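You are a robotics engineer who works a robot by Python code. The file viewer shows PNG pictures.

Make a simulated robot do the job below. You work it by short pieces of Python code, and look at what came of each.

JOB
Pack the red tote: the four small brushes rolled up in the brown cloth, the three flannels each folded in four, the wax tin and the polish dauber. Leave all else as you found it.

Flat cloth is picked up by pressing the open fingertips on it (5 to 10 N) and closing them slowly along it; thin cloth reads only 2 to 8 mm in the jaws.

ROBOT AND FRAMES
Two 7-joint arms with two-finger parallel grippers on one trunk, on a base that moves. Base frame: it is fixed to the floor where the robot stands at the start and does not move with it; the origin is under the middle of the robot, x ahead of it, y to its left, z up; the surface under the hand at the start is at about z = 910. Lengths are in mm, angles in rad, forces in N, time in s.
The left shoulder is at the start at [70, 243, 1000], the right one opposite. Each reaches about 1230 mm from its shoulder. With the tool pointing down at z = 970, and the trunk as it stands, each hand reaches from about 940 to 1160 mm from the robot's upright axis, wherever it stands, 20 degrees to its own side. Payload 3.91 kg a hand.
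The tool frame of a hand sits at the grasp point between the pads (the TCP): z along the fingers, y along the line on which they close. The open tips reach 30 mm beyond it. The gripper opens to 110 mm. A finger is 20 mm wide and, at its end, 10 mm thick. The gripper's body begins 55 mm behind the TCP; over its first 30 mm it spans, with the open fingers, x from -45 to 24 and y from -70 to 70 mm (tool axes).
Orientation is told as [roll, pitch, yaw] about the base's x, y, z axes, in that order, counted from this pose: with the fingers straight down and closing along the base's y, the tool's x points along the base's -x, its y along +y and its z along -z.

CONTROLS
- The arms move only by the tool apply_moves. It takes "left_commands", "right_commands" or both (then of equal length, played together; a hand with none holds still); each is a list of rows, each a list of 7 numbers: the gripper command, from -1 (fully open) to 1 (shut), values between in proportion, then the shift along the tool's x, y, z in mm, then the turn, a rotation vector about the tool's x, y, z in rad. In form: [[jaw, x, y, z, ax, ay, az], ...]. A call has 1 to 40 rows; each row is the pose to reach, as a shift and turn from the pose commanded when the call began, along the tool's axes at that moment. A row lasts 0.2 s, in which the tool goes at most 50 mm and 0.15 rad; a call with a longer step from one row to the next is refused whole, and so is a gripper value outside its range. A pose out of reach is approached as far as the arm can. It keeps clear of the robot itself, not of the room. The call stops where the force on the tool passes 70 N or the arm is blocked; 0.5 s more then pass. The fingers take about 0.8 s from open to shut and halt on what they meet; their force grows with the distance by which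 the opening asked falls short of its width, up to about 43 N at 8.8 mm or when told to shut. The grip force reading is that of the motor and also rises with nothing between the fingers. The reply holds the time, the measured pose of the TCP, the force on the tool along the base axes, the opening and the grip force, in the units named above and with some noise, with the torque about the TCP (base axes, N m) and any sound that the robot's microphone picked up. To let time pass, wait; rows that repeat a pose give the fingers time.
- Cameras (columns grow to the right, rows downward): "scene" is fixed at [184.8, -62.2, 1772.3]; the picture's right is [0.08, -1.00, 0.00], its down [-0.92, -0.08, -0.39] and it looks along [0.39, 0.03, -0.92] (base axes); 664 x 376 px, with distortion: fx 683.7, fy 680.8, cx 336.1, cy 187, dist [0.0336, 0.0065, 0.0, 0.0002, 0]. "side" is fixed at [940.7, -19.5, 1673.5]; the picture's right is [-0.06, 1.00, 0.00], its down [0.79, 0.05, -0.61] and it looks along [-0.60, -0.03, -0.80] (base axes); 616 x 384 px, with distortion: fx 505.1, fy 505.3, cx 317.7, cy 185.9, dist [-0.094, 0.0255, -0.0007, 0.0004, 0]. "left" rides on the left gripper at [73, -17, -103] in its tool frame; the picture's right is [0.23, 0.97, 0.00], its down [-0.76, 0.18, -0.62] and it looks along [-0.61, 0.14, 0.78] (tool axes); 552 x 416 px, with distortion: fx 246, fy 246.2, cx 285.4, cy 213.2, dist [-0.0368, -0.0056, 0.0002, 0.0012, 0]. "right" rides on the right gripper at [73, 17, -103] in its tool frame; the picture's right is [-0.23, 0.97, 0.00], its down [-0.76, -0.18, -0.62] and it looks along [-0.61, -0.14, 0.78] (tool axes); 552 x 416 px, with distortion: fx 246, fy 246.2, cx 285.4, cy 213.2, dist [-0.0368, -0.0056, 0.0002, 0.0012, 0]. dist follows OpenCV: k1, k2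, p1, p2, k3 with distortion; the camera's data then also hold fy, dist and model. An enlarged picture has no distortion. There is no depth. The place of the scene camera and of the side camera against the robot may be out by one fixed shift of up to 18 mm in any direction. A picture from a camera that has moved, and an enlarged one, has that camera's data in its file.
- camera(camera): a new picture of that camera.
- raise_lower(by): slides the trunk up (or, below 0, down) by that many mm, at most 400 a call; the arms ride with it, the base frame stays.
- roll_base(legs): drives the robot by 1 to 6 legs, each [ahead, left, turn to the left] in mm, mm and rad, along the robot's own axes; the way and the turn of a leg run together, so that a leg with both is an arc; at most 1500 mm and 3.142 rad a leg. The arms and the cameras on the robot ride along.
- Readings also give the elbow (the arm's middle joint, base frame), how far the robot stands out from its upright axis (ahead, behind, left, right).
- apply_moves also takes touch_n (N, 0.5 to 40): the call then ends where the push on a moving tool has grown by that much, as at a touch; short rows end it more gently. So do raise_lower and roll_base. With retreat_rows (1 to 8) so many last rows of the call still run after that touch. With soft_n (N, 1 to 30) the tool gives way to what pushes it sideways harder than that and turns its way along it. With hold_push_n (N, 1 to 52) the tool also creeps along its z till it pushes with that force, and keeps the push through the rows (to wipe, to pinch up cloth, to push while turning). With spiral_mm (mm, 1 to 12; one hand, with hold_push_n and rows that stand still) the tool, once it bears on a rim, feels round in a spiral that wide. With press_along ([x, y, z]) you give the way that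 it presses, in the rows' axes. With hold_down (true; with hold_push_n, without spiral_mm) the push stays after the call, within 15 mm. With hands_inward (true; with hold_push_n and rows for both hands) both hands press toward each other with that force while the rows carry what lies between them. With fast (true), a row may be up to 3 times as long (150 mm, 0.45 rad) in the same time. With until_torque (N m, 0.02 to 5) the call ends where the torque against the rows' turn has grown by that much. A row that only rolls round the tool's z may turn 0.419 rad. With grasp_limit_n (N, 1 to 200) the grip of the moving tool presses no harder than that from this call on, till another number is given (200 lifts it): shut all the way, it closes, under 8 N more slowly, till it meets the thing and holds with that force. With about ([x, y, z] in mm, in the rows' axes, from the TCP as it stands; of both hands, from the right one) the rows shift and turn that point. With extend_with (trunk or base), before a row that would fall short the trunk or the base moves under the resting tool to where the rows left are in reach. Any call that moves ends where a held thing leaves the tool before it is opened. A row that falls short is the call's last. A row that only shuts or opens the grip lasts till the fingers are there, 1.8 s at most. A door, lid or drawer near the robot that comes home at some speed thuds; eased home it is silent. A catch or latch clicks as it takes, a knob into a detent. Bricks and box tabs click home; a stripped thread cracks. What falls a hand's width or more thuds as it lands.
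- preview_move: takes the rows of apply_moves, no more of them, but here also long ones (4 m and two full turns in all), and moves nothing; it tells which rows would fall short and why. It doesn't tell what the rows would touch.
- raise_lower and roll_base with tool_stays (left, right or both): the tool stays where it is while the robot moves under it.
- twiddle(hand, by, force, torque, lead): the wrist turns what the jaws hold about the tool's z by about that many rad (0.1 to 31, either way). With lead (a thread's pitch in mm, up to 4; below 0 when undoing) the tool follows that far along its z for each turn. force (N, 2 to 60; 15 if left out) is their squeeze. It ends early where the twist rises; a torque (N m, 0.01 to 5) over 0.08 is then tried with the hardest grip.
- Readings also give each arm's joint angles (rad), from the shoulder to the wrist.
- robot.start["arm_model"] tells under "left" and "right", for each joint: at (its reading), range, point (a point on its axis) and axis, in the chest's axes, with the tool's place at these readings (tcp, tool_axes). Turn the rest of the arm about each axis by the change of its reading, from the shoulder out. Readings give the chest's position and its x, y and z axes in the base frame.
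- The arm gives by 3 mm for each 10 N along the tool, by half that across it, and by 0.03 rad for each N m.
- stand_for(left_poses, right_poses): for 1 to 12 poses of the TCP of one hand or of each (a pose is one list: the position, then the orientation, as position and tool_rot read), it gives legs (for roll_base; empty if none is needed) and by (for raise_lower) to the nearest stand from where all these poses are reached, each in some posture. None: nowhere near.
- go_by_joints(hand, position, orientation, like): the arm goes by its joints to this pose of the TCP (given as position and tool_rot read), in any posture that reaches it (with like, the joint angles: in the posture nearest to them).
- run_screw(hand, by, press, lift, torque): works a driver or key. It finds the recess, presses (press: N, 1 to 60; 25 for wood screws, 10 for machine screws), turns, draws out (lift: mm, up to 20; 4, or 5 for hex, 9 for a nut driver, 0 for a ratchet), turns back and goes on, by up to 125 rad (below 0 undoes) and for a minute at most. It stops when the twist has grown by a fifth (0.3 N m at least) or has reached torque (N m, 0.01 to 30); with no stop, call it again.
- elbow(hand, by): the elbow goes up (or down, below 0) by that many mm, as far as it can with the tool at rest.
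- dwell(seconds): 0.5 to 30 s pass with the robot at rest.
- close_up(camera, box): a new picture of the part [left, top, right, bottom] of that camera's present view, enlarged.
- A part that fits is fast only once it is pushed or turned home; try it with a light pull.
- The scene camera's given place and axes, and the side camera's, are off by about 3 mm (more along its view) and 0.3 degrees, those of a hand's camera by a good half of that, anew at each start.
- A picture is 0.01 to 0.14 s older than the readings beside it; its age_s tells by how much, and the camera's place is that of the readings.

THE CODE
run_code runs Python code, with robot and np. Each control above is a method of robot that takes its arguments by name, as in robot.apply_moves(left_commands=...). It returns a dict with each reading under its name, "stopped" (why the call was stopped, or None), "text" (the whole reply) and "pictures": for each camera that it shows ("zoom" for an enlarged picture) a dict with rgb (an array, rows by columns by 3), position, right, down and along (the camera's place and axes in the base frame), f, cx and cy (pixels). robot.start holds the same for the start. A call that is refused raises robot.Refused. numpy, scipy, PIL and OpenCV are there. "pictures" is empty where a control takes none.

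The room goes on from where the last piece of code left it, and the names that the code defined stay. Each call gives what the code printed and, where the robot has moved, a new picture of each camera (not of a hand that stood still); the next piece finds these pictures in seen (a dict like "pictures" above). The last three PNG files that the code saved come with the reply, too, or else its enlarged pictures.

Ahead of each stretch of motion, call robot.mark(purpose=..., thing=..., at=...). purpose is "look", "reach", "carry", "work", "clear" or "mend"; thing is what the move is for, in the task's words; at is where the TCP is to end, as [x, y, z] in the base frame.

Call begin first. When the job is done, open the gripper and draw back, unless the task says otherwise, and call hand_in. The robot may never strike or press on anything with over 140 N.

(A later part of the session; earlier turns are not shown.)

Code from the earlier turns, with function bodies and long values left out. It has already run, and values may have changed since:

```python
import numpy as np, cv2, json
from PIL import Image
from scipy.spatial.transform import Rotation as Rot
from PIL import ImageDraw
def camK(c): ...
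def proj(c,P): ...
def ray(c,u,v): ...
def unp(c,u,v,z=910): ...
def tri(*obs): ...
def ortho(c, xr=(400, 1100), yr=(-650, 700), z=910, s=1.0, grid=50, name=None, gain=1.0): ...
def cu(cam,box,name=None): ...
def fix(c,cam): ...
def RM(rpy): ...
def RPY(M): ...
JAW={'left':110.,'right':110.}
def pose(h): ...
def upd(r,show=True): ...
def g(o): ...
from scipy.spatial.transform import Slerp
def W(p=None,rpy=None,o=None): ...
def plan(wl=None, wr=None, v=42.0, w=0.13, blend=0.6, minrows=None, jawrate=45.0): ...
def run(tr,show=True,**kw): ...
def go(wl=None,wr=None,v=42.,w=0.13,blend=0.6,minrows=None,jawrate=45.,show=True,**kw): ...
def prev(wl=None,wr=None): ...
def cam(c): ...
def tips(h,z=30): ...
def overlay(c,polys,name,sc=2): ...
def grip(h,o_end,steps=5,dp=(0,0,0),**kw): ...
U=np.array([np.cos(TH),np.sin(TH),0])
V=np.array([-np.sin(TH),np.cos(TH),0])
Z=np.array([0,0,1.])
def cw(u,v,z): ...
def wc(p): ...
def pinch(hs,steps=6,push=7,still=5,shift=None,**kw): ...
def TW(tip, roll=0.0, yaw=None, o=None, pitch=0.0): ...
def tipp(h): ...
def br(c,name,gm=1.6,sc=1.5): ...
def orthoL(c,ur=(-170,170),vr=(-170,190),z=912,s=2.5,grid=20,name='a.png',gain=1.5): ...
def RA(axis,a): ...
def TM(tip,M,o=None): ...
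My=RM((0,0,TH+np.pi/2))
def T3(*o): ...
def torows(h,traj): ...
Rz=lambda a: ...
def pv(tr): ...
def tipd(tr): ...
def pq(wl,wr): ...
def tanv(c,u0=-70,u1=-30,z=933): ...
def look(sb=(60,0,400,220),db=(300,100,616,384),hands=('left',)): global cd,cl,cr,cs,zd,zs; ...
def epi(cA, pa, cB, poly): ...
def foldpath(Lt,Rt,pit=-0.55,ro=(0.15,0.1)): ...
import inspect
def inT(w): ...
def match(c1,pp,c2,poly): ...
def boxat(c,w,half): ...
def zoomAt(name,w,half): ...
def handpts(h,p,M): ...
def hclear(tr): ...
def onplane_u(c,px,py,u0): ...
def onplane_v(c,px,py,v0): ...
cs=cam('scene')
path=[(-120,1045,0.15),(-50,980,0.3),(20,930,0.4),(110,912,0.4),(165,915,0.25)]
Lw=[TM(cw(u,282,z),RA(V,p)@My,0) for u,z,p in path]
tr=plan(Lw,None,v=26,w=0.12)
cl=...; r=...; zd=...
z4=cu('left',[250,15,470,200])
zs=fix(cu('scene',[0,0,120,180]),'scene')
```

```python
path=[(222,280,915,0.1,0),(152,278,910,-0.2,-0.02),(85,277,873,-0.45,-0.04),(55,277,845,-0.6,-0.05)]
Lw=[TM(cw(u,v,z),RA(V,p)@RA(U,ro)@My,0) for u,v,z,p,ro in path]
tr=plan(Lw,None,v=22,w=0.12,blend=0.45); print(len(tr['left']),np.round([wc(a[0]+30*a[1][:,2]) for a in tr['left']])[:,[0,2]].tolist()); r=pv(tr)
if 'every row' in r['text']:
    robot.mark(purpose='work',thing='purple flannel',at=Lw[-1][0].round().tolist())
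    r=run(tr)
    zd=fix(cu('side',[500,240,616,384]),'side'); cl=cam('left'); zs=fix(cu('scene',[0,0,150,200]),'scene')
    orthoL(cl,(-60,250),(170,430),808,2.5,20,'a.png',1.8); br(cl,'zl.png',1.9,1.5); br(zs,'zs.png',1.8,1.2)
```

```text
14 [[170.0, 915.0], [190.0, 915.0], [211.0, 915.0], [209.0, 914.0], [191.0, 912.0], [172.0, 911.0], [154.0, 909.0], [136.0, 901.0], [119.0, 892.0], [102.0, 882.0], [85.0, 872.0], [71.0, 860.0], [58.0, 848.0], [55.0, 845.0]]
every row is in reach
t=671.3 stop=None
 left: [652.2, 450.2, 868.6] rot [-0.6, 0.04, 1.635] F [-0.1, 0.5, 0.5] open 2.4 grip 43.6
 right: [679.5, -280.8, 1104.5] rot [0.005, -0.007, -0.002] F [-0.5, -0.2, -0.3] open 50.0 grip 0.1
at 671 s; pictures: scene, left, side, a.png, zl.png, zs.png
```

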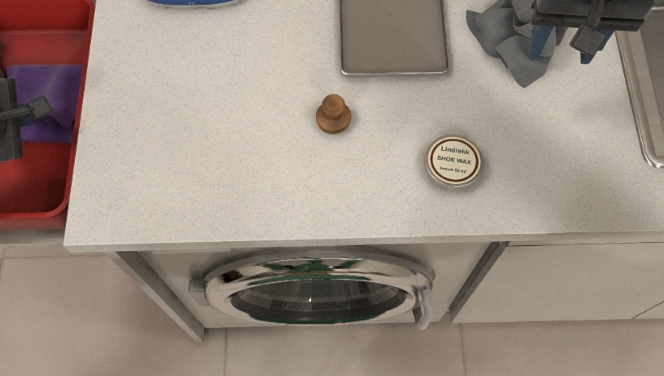

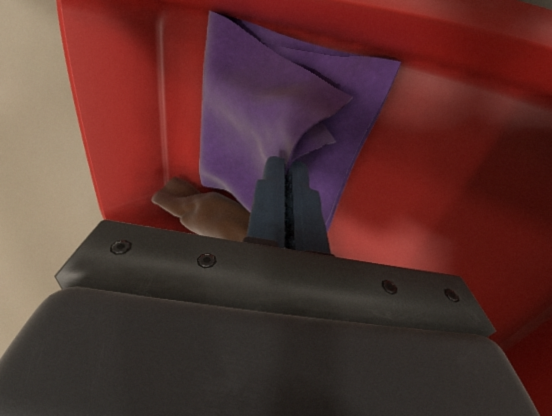

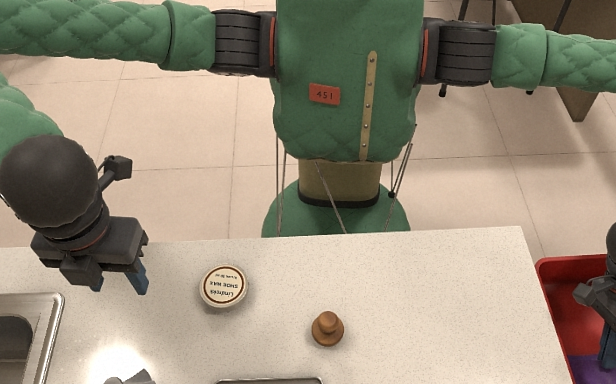

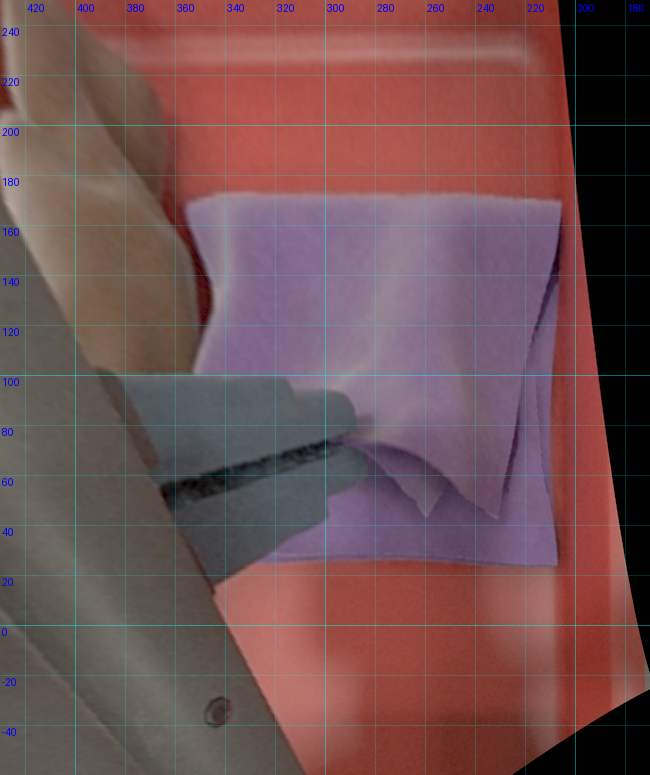

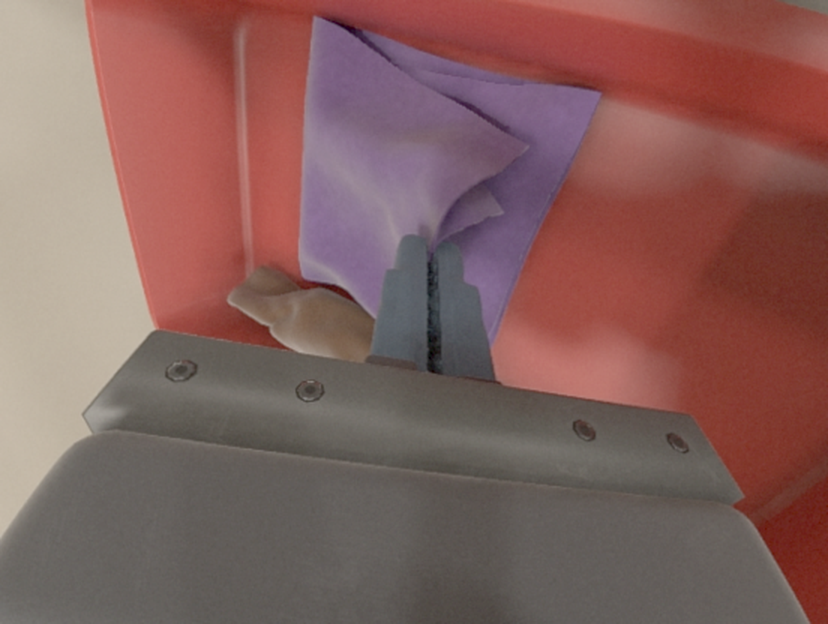

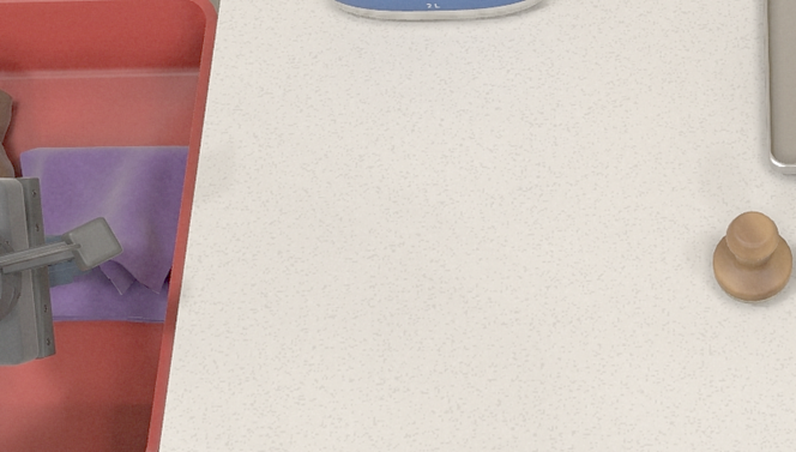

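```python
z4=cu('left',[240,40,400,180]); br(z4,'z4.png',2.1,1.5)
z5=fix(cu('scene',[0,80,100,160]),'scene'); br(z5,'z5.png',2.1,1.5)
print(T3((cl,503/1.5,212/1.5),(zs,122/1.2,297/1.2)), T3((cl,529/1.5,148/1.5),(zs,157/1.2,292/1.2)), wc(tipp('left')))
```

```text
(array([ 46.8, 263.2, 796.7]), array([0.5, 0.5])) (array([ 39.5, 230.7, 816.7]), array([0.1, 0.1])) [ 54.7 277.4 843.9]
at 671 s; pictures: z4.png, z5.png
```

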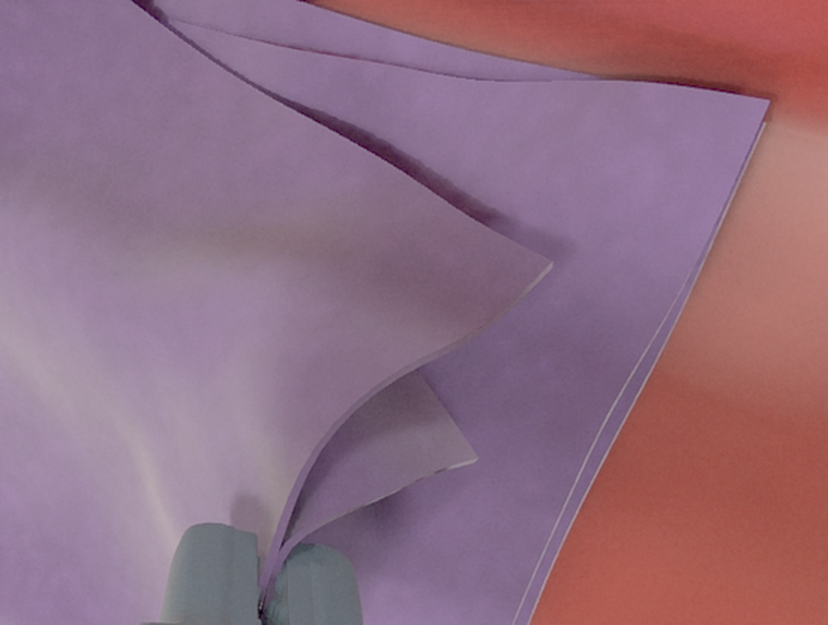

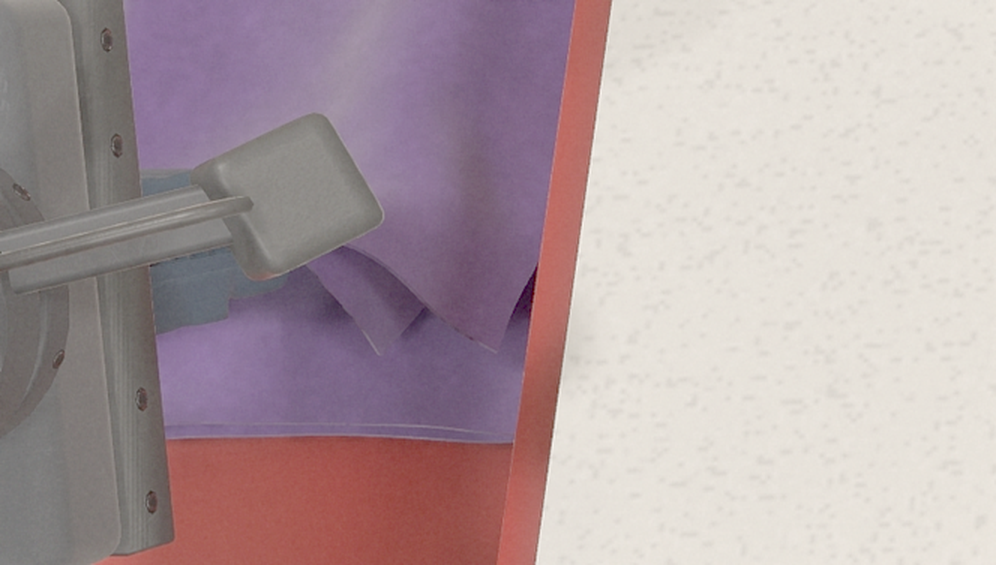

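```python
Mf=RA(V,-0.6)@RA(U,-0.05)@My
Lw=[TM(cw(55,272,862),Mf,0),TM(cw(44,250,860),Mf,0),TM(cw(38,248,846),Mf,0)]
robot.mark(purpose='work',thing='purple flannel',at=Lw[-1][0].round().tolist())
r=go(Lw,None,v=14,blend=0.4)
cl=cam('left'); z5=fix(cu('scene',[0,60,120,170]),'scene'); br(z5,'z5.png',2.1,1.3)
orthoL(cl,(-20,200),(180,380),810,3,20,'a.png',1.9); br(cl,'zl.png',1.9,1.5)
```

```text
t=672.9 stop=None
 left: [638.5, 419.4, 870.3] rot [-0.599, 0.04, 1.635] F [-0.1, 0.4, 0.2] open 2.4 grip 42.6
 right: [679.2, -280.7, 1104.8] rot [0.005, -0.007, -0.002] F [-0.3, -0.3, -0.4] open 50.0 grip 0.1
at 673 s; pictures: scene, left, side, z5.png, a.png, zl.png
```

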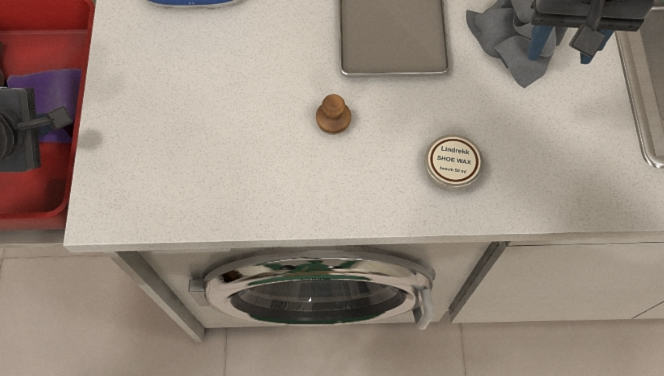

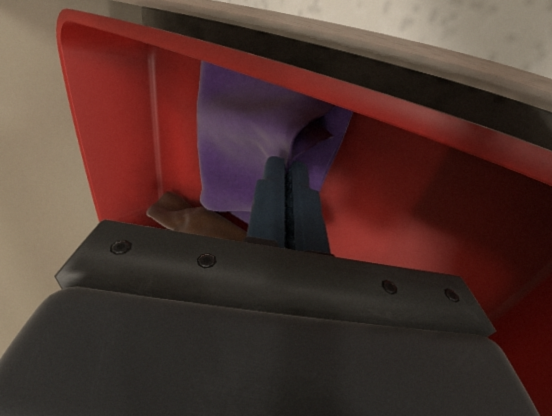

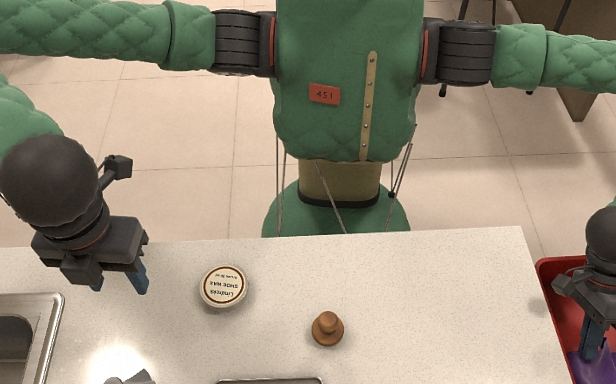

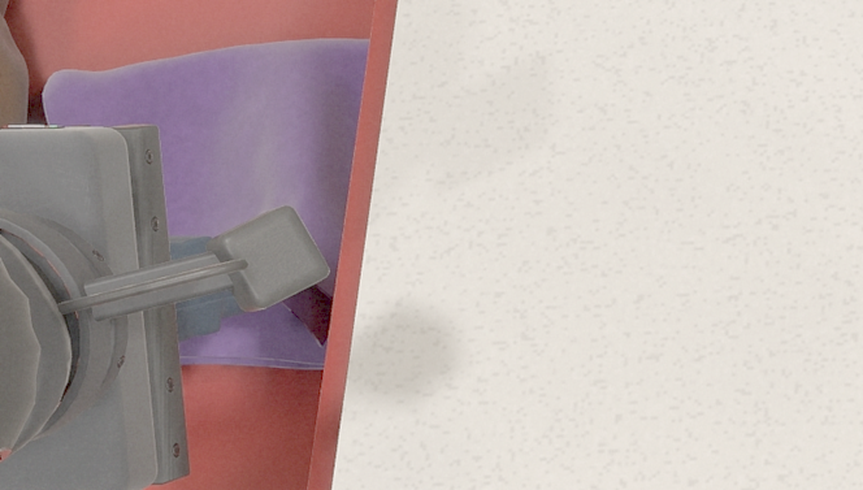

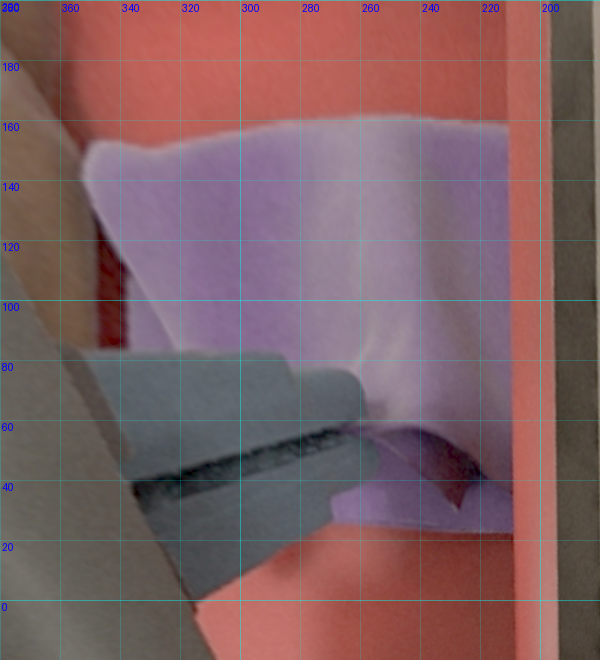

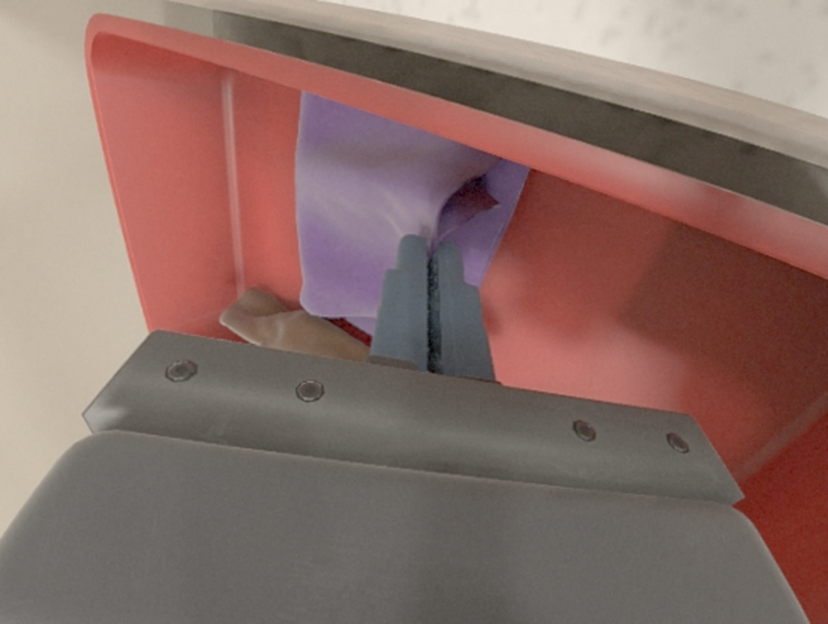

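```python
Lw=[TM(cw(38,264,838),Mf,0),TM(cw(38,277,822),Mf,0)]
robot.mark(purpose='work',thing='purple flannel',at=Lw[-1][0].round().tolist())
r=go(Lw,None,v=12,blend=0.4)
cl=cam('left'); z5=fix(cu('side',[540,300,616,384]),'side'); br(z5,'z5.png',2.1,1.3)
orthoL(cl,(-20,200),(180,380),810,3,20,'a.png',1.9); br(cl,'zl.png',1.9,1.5)
```

```text
t=674.2 stop=None
 left: [635.5, 448.5, 847.4] rot [-0.606, 0.042, 1.644] F [-0.2, 0.4, 0.5] open 2.4 grip 43.2
 right: [679.2, -280.8, 1104.8] rot [0.005, -0.007, -0.002] F [-0.4, -0.2, -0.5] open 50.0 grip 0.0
at 674 s; pictures: scene, left, side, z5.png, a.png, zl.png
```

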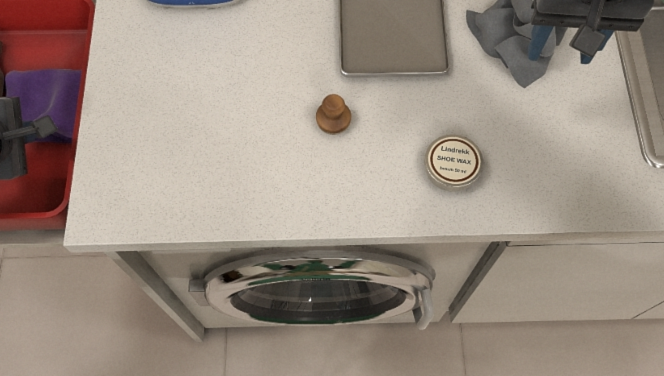

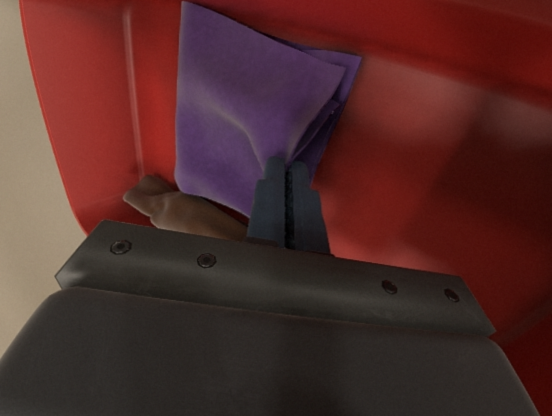

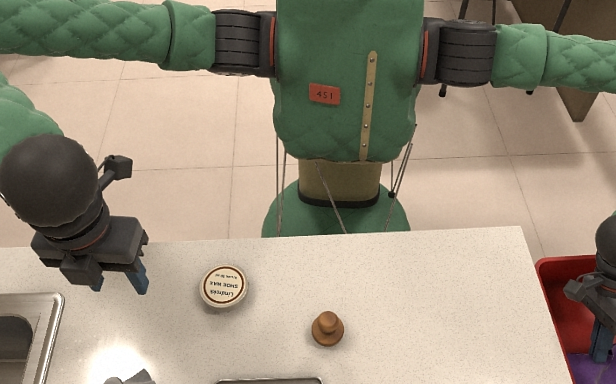

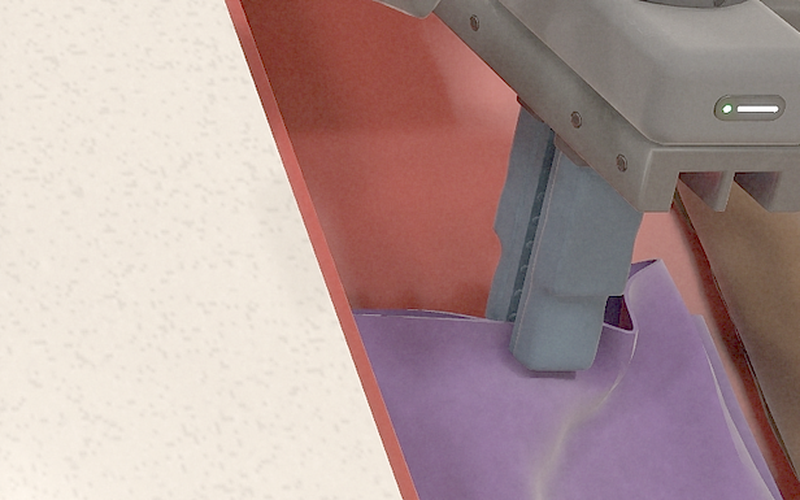

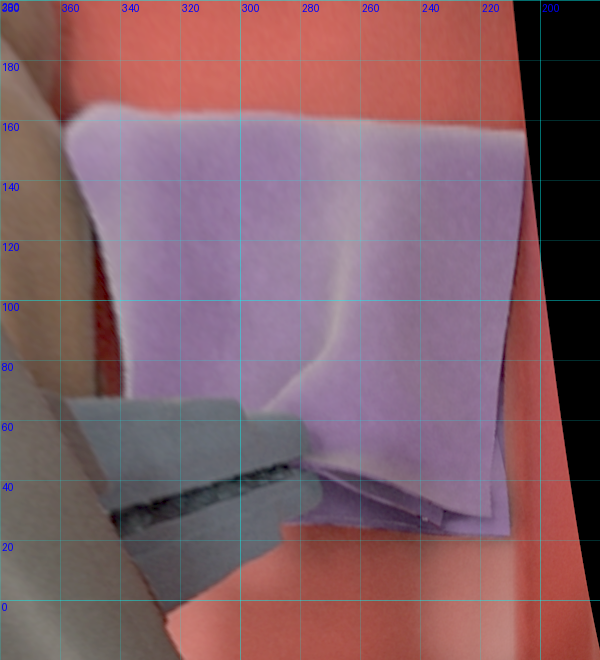

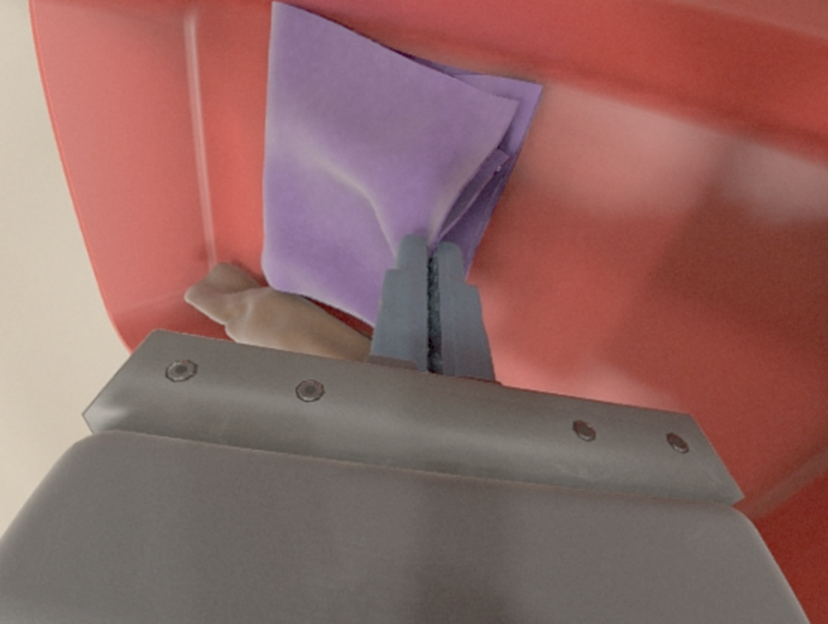

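```python
tl=tipp('left'); pl,Ml=pose('left')
Lw=[TM(tl-4*V+2*Z,Ml,15),TM(tl-4*V-18*U+20*Z,Ml,15),TM(cw(0,270,930),RA(V,-0.3)@My,24),TM(cw(-30,230,1060),My,28)]
robot.mark(purpose='clear',thing='purple flannel',at=Lw[-1][0].round().tolist())
r=go(Lw,None,v=[20,16,35,40],minrows=[2,1.5,1,1],blend=0.4)
cl=cam('left'); z5=fix(cu('side',[540,300,616,384]),'side'); br(z5,'z5.png',2.1,1.3)
z4=zoomAt('left',(90,275,812),90); orthoL(z4,(-20,200),(180,380),812,3,20,'a.png',1.9)
z6=fix(cu('scene',[0,50,110,160]),'scene'); br(z6,'z6.png',2.1,1.3)
```

```text
t=677.3 stop=None
 left: [589.9, 394.6, 1089.8] rot [0.0, -0.004, 1.665] F [0.1, 0.0, 0.1] open 28.4 grip 0.1
 right: [679.2, -281.0, 1104.7] rot [0.005, -0.007, -0.002] F [-0.6, -0.3, -0.3] open 50.0 grip 0.1
at 677 s; pictures: scene, left, side, z5.png, a.png, z6.png
```

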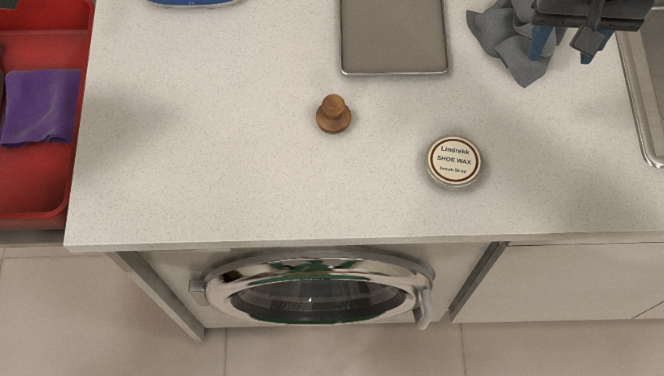

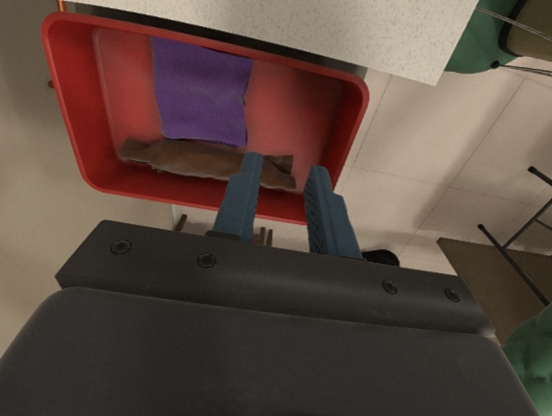

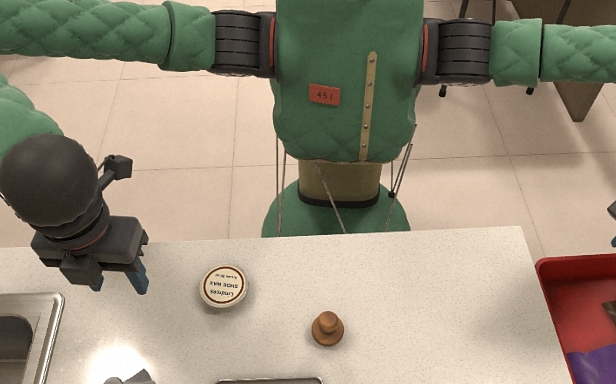

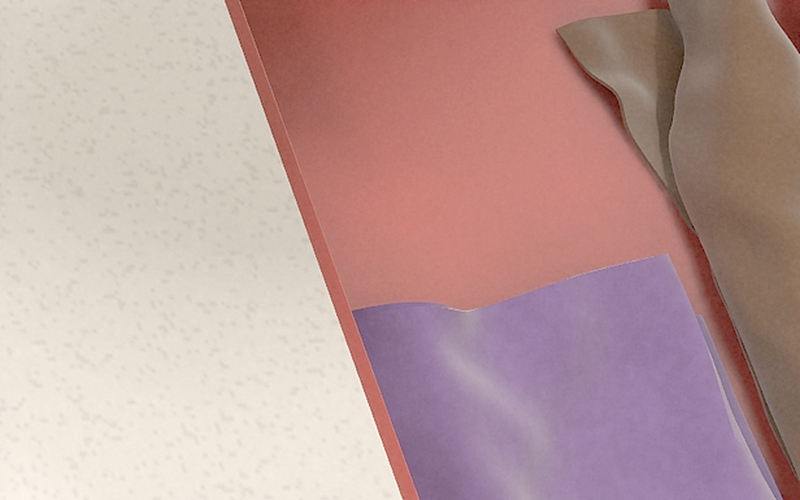

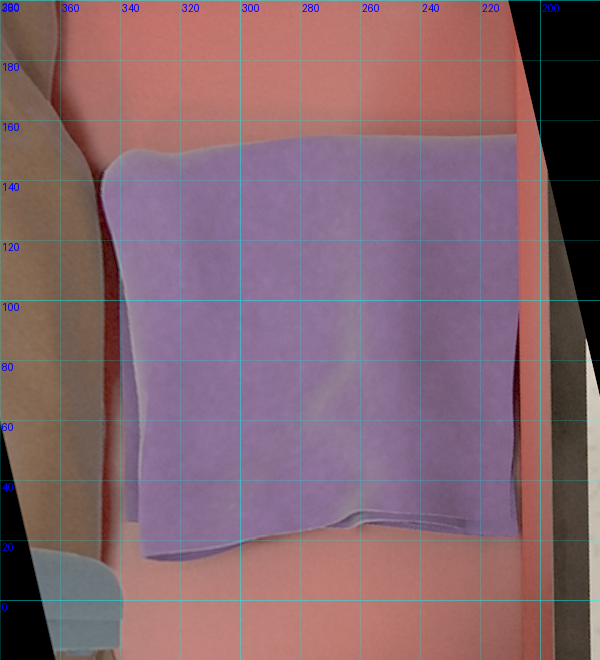

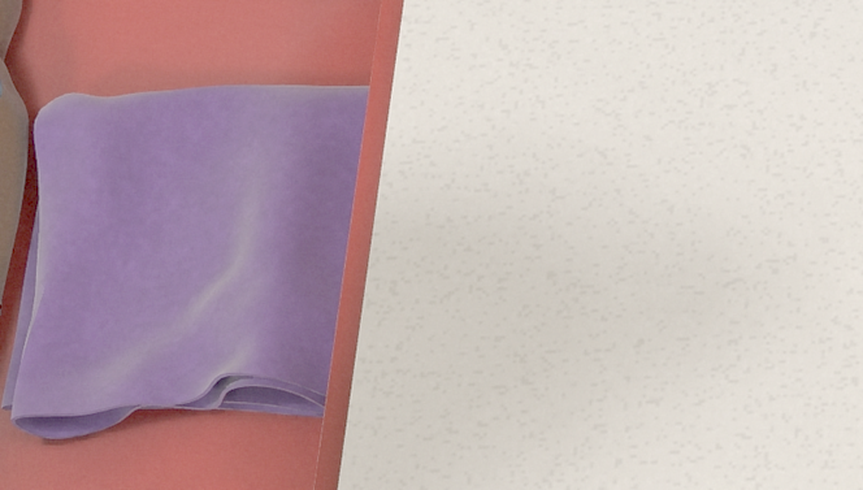

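```python
g=wc(np.array([810,-270,930.]))
z1=fix(cu('scene',[450,0,600,100]),'scene'); z2=cu('right',[235,135,385,255]); z3=fix(cu('side',[80,340,190,384]),'side')
br(z1,'z1.png',1.8,1.5); br(z2,'z2.png',1.9,1.5); br(z3,'z3.png',1.8,1.5)
```

```text
at 677 s; pictures: z1.png, z2.png, z3.png
```

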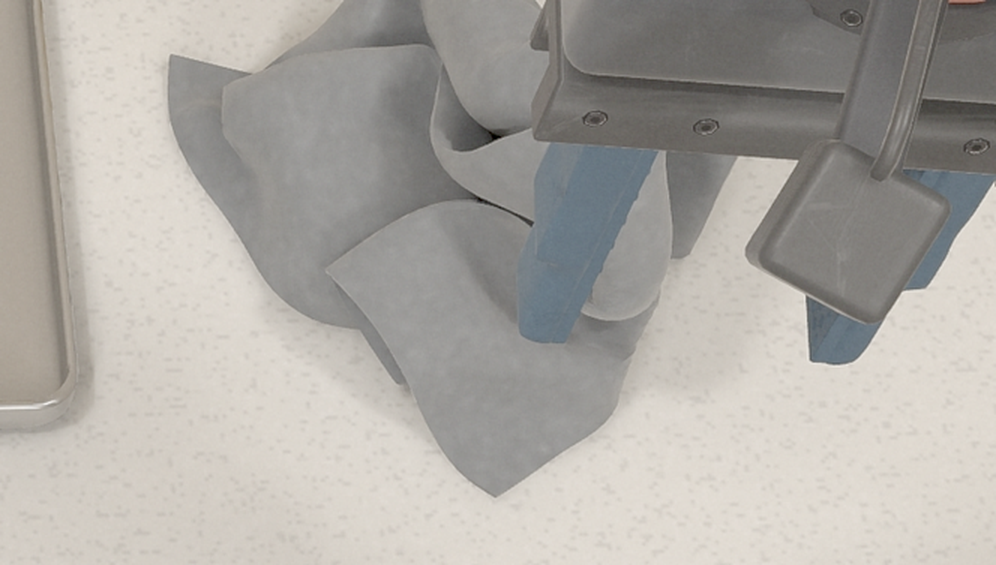

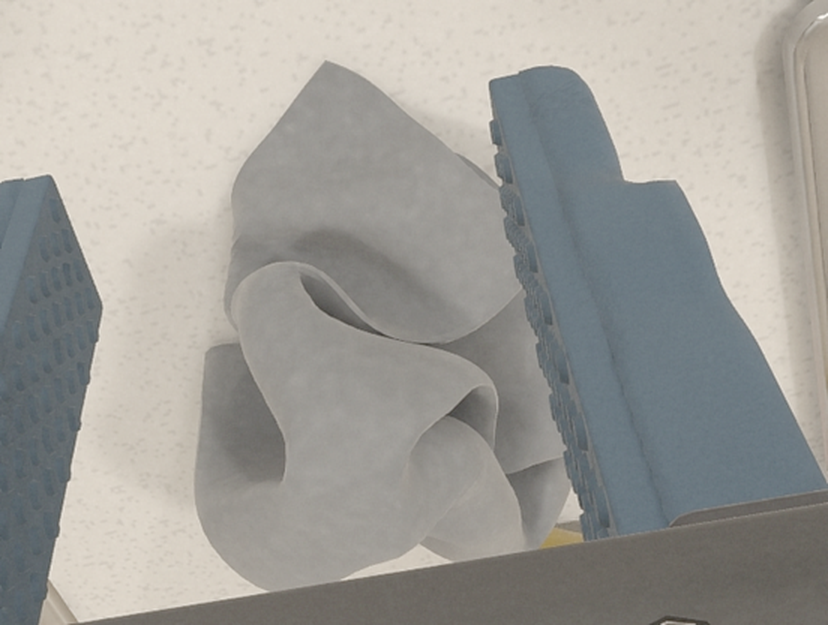

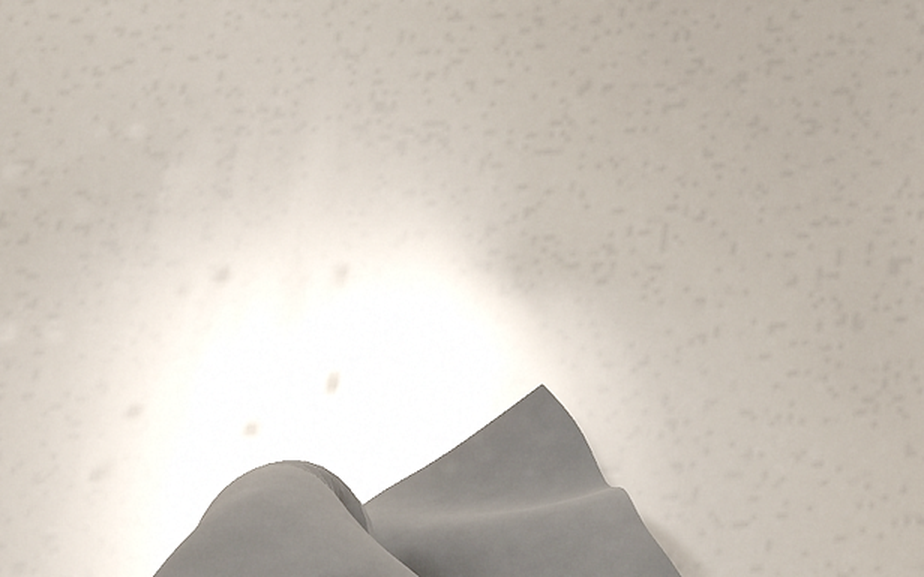

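```python
def b(w): return np.round(cw(*w),1)
w,r=T3((z1,496/1.5,496/1.5),(z2,327/1.5,62/1.5),(z3,542/1.5,385/1.5)); print('corner',b(w),r)
L1=[(496,496),(465,467),(440,435),(410,385),(392,350),(355,305),(327,270)]
L3=[(542,385),(570,415),(590,445),(608,485),(625,490),(650,530),(680,576)]
L2=[(327,62),(370,83),(410,115),(458,155),(500,190)]
for q in L2[1:]:
    w,r,qq=match(z2,q,z1,L1); w3,r3,q3=match(z2,q,z3,L3); print(q,np.round(qq),b(w),r,'|',np.round(q3),b(w3),r3)
for q in L3[1:]:
    w,r,qq=match(z3,q,z1,L1); print('side',q,np.round(qq),b(w),r)
R1=[(496,496),(550,460),(600,428),(615,408),(625,365)]
R2=[(327,62),(290,110),(245,168),(232,195)]
for q in R2[1:]:
    w,r,qq=match(z2,q,z1,R1); print('R',q,np.round(qq),b(w),r)
```

```text
corner [ 734.5 -287.6  911.2] [1.1 4.4 4.6]
(370, 83) [456. 456.] [ 734.  -273.5  927.5] [0.1 0.1] | [645. 521.] [ 752.6 -274.8  886.9] [0. 0.]
(410, 115) [429. 417.] [ 741.9 -265.7  932.1] [0.1 0.1] | [671. 563.] [ 761.2 -265.9  893. ] [0. 0.]
(458, 155) [402. 370.] [ 749.4 -256.7  941.6] [0.1 0.1] | [680. 576.] [ 767.2 -257.   910.3] [1.3 1.3]
(500, 190) [374. 328.] [ 758.3 -248.6  946. ] [0.1 0.1] | [680. 576.] [ 770.7 -250.1  927.3] [2.9 2.9]
side (570, 415) [489. 490.] [ 739.  -287.7  904.8] [0. 0.]
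side (590, 445) [469. 471.] [ 744.2 -282.6  904.9] [0. 0.]
side (608, 485) [449. 446.] [ 751.2 -277.3  905.1] [0.1 0.1]
side (625, 490) [434. 424.] [ 753.6 -271.8  911.4] [0.1 0.1]
side (650, 530) [405. 375.] [ 762.5 -262.6  919.9] [0. 0.]
side (680, 576) [374. 328.] [ 771.7 -253.   926.8] [0. 0.]
R (290, 110) [621. 383.] [ 683.8 -282.  1039.2] [0. 0.]
R (245, 168) [496. 496.] [ 857.7 -339.9  714.9] [0.1 0.1]
R (232, 195) [620. 386.] [ 741.7 -308.3  952.2] [0.1 0.1]
at 677 s; pictures: none, as the robot has not moved
```

```python
Y=np.array([0,1.,0])
Mg2=Rz(-0.77)@RA(Y,-0.88)@RM([0,0,-np.pi/2]); print(np.round(Mg2,2))
G=np.array([754,-268,930.]); hov=G-55*Mg2[:,2]
pr,Mr=pose('right'); Mm=Slerp([0,1],Rot.from_matrix([Mr,Mg2]))([0.55]).as_matrix()[0]
Rw=[TM([690,-250,1030],Mm,34),TM(hov,Mg2,24)]
tr=plan(None,Rw,v=30,w=0.135); print(len(tr['right'])); r=pv(tr)
if 'every row' in r['text']:
    robot.mark(purpose='reach',thing='grey flannel',at=Rw[-1][0].round().tolist())
    r=run(tr)
    z2=zoomAt('right',wc(np.array([755,-268,922.])),90); br(z2,'z2.png',1.9,1.5)
    z1b=fix(cu('scene',[450,0,600,100]),'scene'); br(z1b,'z1.png',1.8,1.5)
```

```text
[[ 0.7   0.46  0.55]
 [ 0.72 -0.44 -0.54]
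 [-0.    0.77 -0.64]]
21
Traceback (most recent call last):
  File "code206", line 6, in <module>
    tr=plan(None,Rw,v=30,w=0.135); print(len(tr['right'])); r=pv(tr)
                                                              ~~^^^^
  File "code99", line 5, in pv
    r=robot.preview_move(**{h+'_commands':torows(h,[t[i] for i in idx]) for h,t in tr.items()});print(r['text']); return r
                                          ~~~~~~^^^^^^^^^^^^^^^^^^^^^^^
  File "code51", line 7, in torows
    rows.append([g(o),*(M0.T@(np.array(p)-p0)),*Rot.from_matrix(M0.T@M).as_rotvec()])
                 ~^^^
TypeError: 'numpy.ndarray' object is not callable
at 677 s; pictures: none, as the robot has not moved
```

```python
def g(o): return float(np.clip(1-2*o/110.,-1,1))
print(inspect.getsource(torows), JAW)
tr=plan(None,Rw,v=30,w=0.135); print(len(tr['right'])); r=pv(tr)
if 'every row' in r['text']:
    robot.mark(purpose='reach',thing='grey flannel',at=Rw[-1][0].round().tolist())
    r=run(tr)
    z2=zoomAt('right',wc(np.array([755,-268,922.])),90); br(z2,'z2.png',1.9,1.5)
    z1b=fix(cu('scene',[450,0,600,100]),'scene'); br(z1b,'z1.png',1.8,1.5)
```

```text
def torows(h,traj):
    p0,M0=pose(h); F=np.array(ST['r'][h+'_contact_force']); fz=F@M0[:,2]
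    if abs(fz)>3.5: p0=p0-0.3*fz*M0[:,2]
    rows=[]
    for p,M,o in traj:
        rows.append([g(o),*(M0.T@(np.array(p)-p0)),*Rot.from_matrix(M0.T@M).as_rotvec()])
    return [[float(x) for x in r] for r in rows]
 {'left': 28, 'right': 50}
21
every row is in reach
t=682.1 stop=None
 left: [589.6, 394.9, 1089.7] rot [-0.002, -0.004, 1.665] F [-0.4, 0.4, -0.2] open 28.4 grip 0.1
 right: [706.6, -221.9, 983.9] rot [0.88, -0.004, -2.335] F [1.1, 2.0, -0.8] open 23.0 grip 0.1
at 682 s; pictures: scene, right, side, z2.png, z1.png
```

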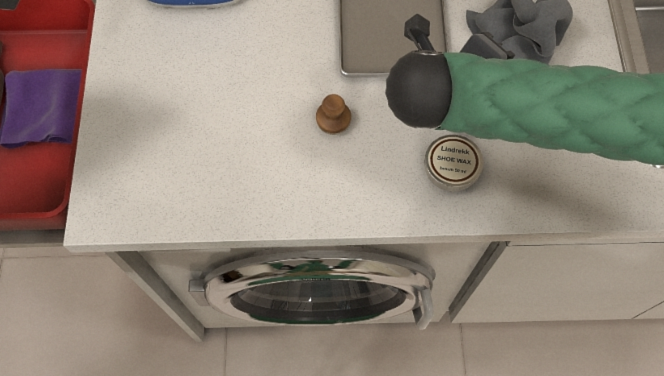

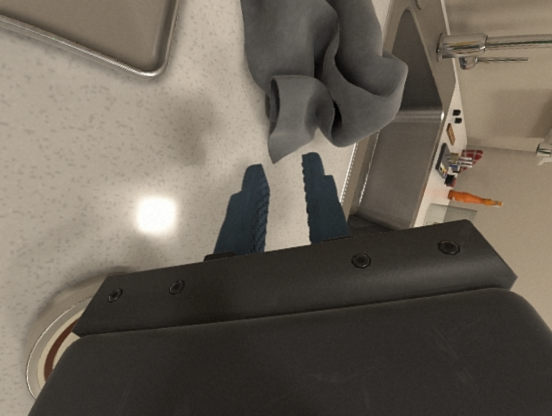

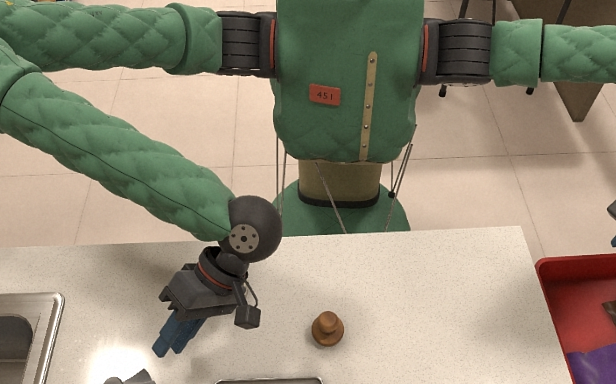

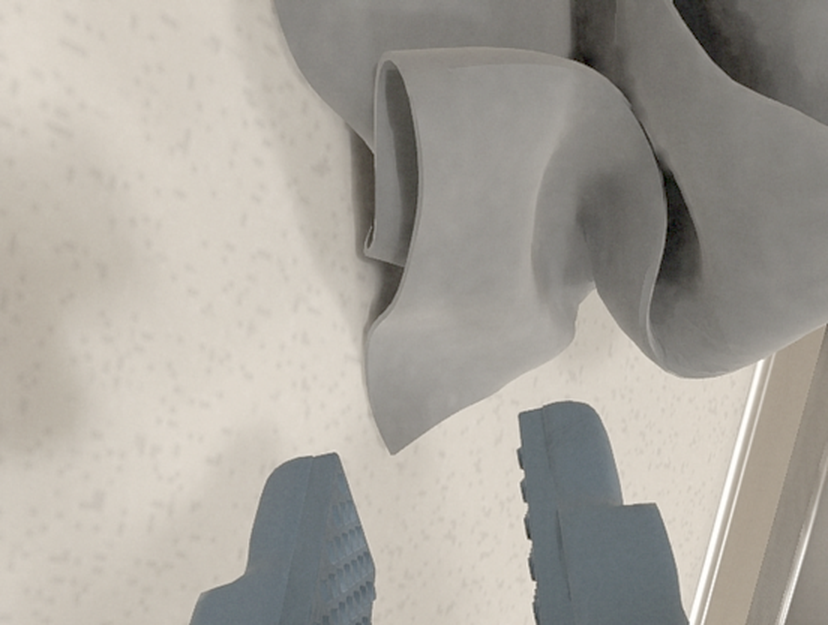

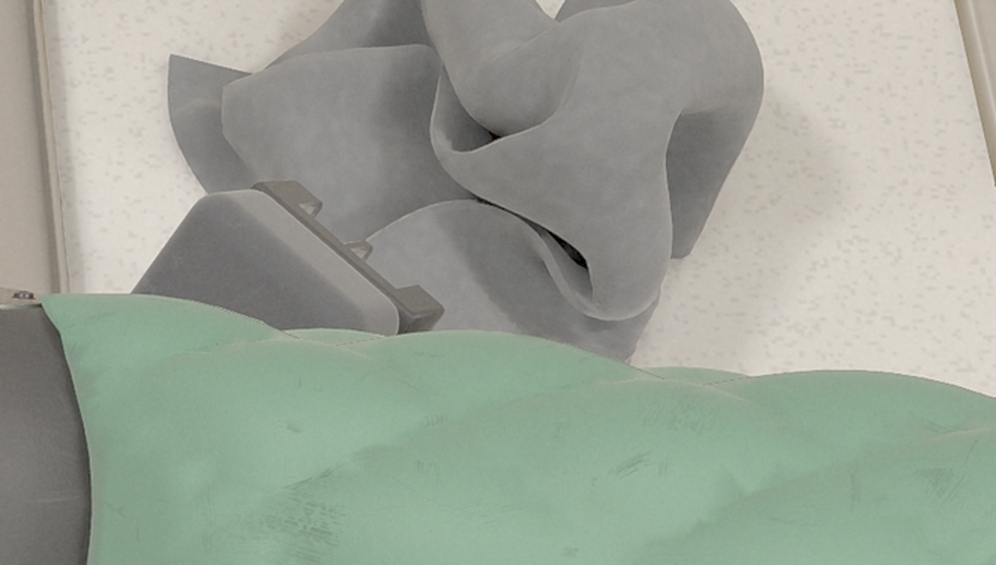

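```python
H2=[(393,454),(372,400),(367,350),(385,315),(405,270),(418,200),(415,130),(400,65)]
for q in H2:
    w_,r_,qq=match(z2,q,z1,L1); P=cw(*w_); print(q,np.round(qq),P.round(1),r_, np.round(Mg2.T@(P-tipp('right')),1))
w_,r_=T3((z2,366/1.5,252/1.5),(z1,398/1.5,384/1.5)); print('underfold',cw(*w_).round(1),r_)
w_,r_=T3((z2,393/1.5,454/1.5),(z1,496/1.5,496/1.5)); print('corner',cw(*w_).round(1),r_)
```

```text
(393, 454) [496. 496.] [ 734.9 -288.3  907.2] [0.8 0.8] [-28.  -16.7  70.1]
(372, 400) [496. 496.] [ 745.6 -292.8  891.8] [0. 0.] [-23.8 -21.7  88.3]
(367, 350) [458. 458.] [ 752.8 -281.5  897.7] [0.1 0.1] [-10.7 -18.8  82.5]
(385, 315) [429. 417.] [ 756.6 -271.2  910.2] [0.1 0.1] [ -0.7 -12.1  71.1]
(405, 270) [405. 375.] [ 762.  -262.4  920.7] [0.1 0.1] [ 9.4 -5.4 62.6]
(418, 200) [376. 331.] [ 770.1 -253.5  927.9] [0.1 0.1] [21.5 -0.1 57.7]
(415, 130) [349. 298.] [ 777.8 -246.   930.6] [0. 0.] [32.2  2.2 56.3]
(400, 65) [333. 278.] [ 786.6 -242.8  926.5] [0. 0.] [40.6  1.7 62.1]
underfold [ 765.4 -262.8  910.1] [0.6 0.6]
corner [ 734.9 -288.3  907.2] [0.8 0.8]
at 682 s; pictures: none, as the robot has not moved
```

```python
hd=np.array([np.cos(-0.77),np.sin(-0.77),0])
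Mg3=RA(hd,0.25)@Rz(-0.77)@RA(Y,-0.97)@RM([0,0,-np.pi/2]); print(np.round(Mg3,2))
Hm=np.array([771,-252.6,928.3]); o_=36
t0=Hm+(o_/2-2.5)*Mg3[:,1]
for ins in (-7,10):
    tt=t0+ins*Mg3[:,2]; hp=handpts('right',tt-30*Mg3[:,2],Mg3); i=hp[:,2].argmin()
    print(ins,'body low',hp[i].round(),'finger low',[(tt-(o_/2+9)*Mg3[:,1]+s*Mg3[:,0])[2].round(1) for s in(-10,10)])
Rw=[TM(t0-7*Mg3[:,2],Mg3,o_)]
robot.mark(purpose='reach',thing='grey flannel',at=Rw[-1][0].round().tolist())
r=go(None,Rw,v=20)
z2=zoomAt('right',wc(Hm),80); br(z2,'z2.png',1.9,1.5)
```

```text
[[ 0.67  0.26  0.69]
 [ 0.7  -0.54 -0.47]
 [ 0.25  0.8  -0.55]]
-7 body low [ 663. -211.  924.] finger low [np.float64(920.5), np.float64(925.4)]
10 body low [ 675. -219.  915.] finger low [np.float64(911.2), np.float64(916.1)]
t=683.6 stop=None
 left: [589.8, 394.9, 1089.6] rot [-0.002, -0.004, 1.665] F [-0.1, 0.6, -0.1] open 28.4 grip 0.1
 right: [749.9, -244.0, 961.0] rot [0.969, 0.244, -2.344] F [1.3, 1.9, -0.7] open 36.0 grip 0.0
at 684 s; pictures: scene, right, side, z2.png
```

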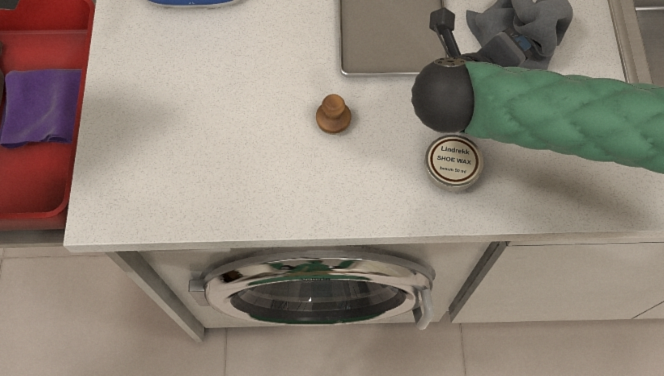

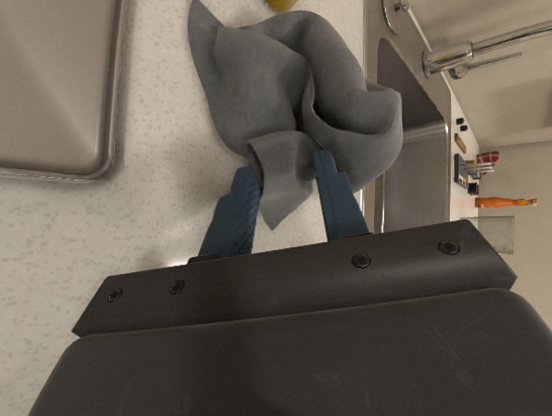

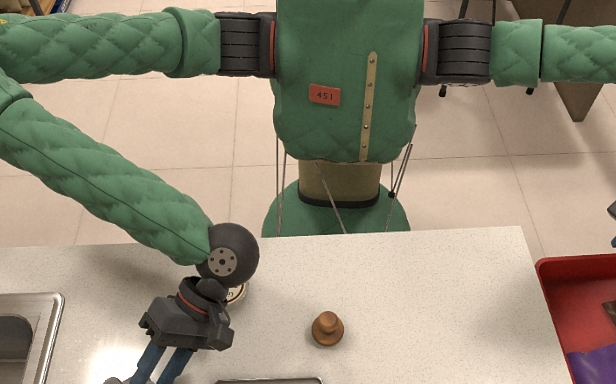

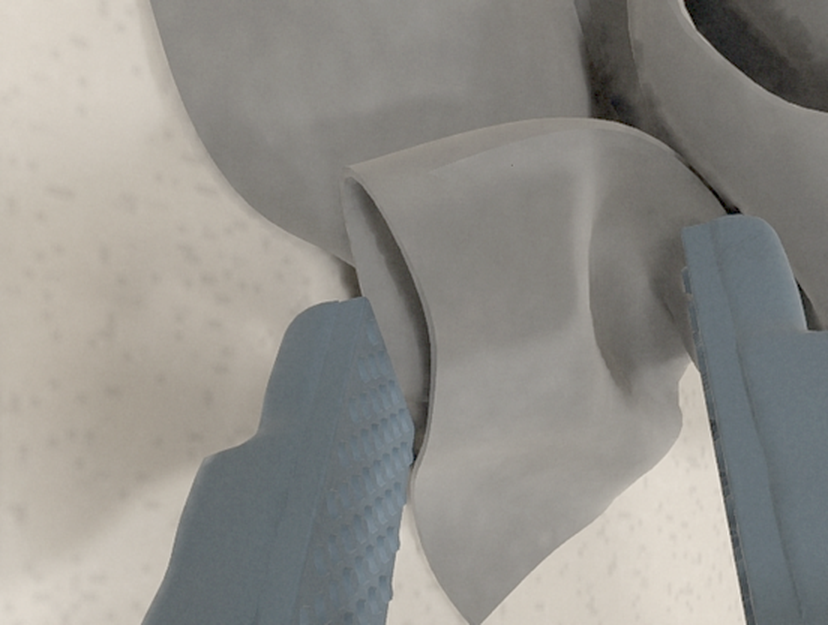

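```python
def overlay(c,pts,name,gm=1.9,sc=1.5):
    im=np.clip(255*(c['rgb']/255.)**(1/gm),0,255).astype(np.uint8); I=Image.fromarray(im); I=I.resize((int(I.width*sc),int(I.height*sc)),Image.LANCZOS); D=ImageDraw.Draw(I)
    for poly,col in pts:
        q=[tuple(proj(c,np.array(P,float))*sc) for P in poly]
        D.line(q,fill=col,width=1)
        for x,y in q: D.ellipse([x-2,y-2,x+2,y+2],fill=col)
    I.save(name)
pr,Mr=pose('right'); tt=tipp('right')
def fing(tt,M,o,side=-1): return [tt+M@np.array([x,side*(o/2+y),0]) for x,y in((-10,0),(10,0),(10,9),(-10,9),(-10,0))]
hem=[(756.6,-271.2,910.2),(762,-262.4,920.7),(770.1,-253.5,927.9),(777.8,-246,930.6),(786.6,-242.8,926.5)]
overlay(z2,[(fing(tt,Mr,36),'yellow'),(fing(tt+7*Mr[:,2],Mr,36),'red'),(fing(tt+17*Mr[:,2],Mr,36),'lime'),(hem,'cyan')],'z2.png')
H3=[(413,490),(425,440),(433,370),(428,310),(408,255),(380,205),(350,175)]
for q in H3:
    w_,r_,qq=match(z2,q,z1,L1); P=cw(*w_); print(q,np.round(qq),P.round(1),r_, np.round(Mr.T@(P-tt),1))
```

```text
(413, 490) [451. 449.] [ 753.9 -279.1  899.9] [0. 0.] [-36.4 -28.9  23.1]
(425, 440) [416. 396.] [ 758.7 -266.3  916.4] [0. 0.] [-20.3 -21.3  11.2]
(433, 370) [392. 350.] [ 765.8 -258.   926. ] [0.1 0.1] [ -7.4 -16.2   6.8]
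(428, 310) [360. 311.] [ 769.8 -247.6  936.2] [0. 0.] [  5.  -12.6  -1. ]
(408, 255) [347. 295.] [ 775.6 -244.6  934.8] [0.1 0.1] [ 10.7 -13.8   2.3]
(380, 205) [339. 285.] [ 782.3 -243.7  929.5] [0.1 0.1] [ 14.6 -16.8   9.3]
(350, 175) [341. 288.] [ 789.1 -246.6  918.8] [0.1 0.1] [ 14.5 -21.9  21.3]
at 684 s; pictures: z2.png
```

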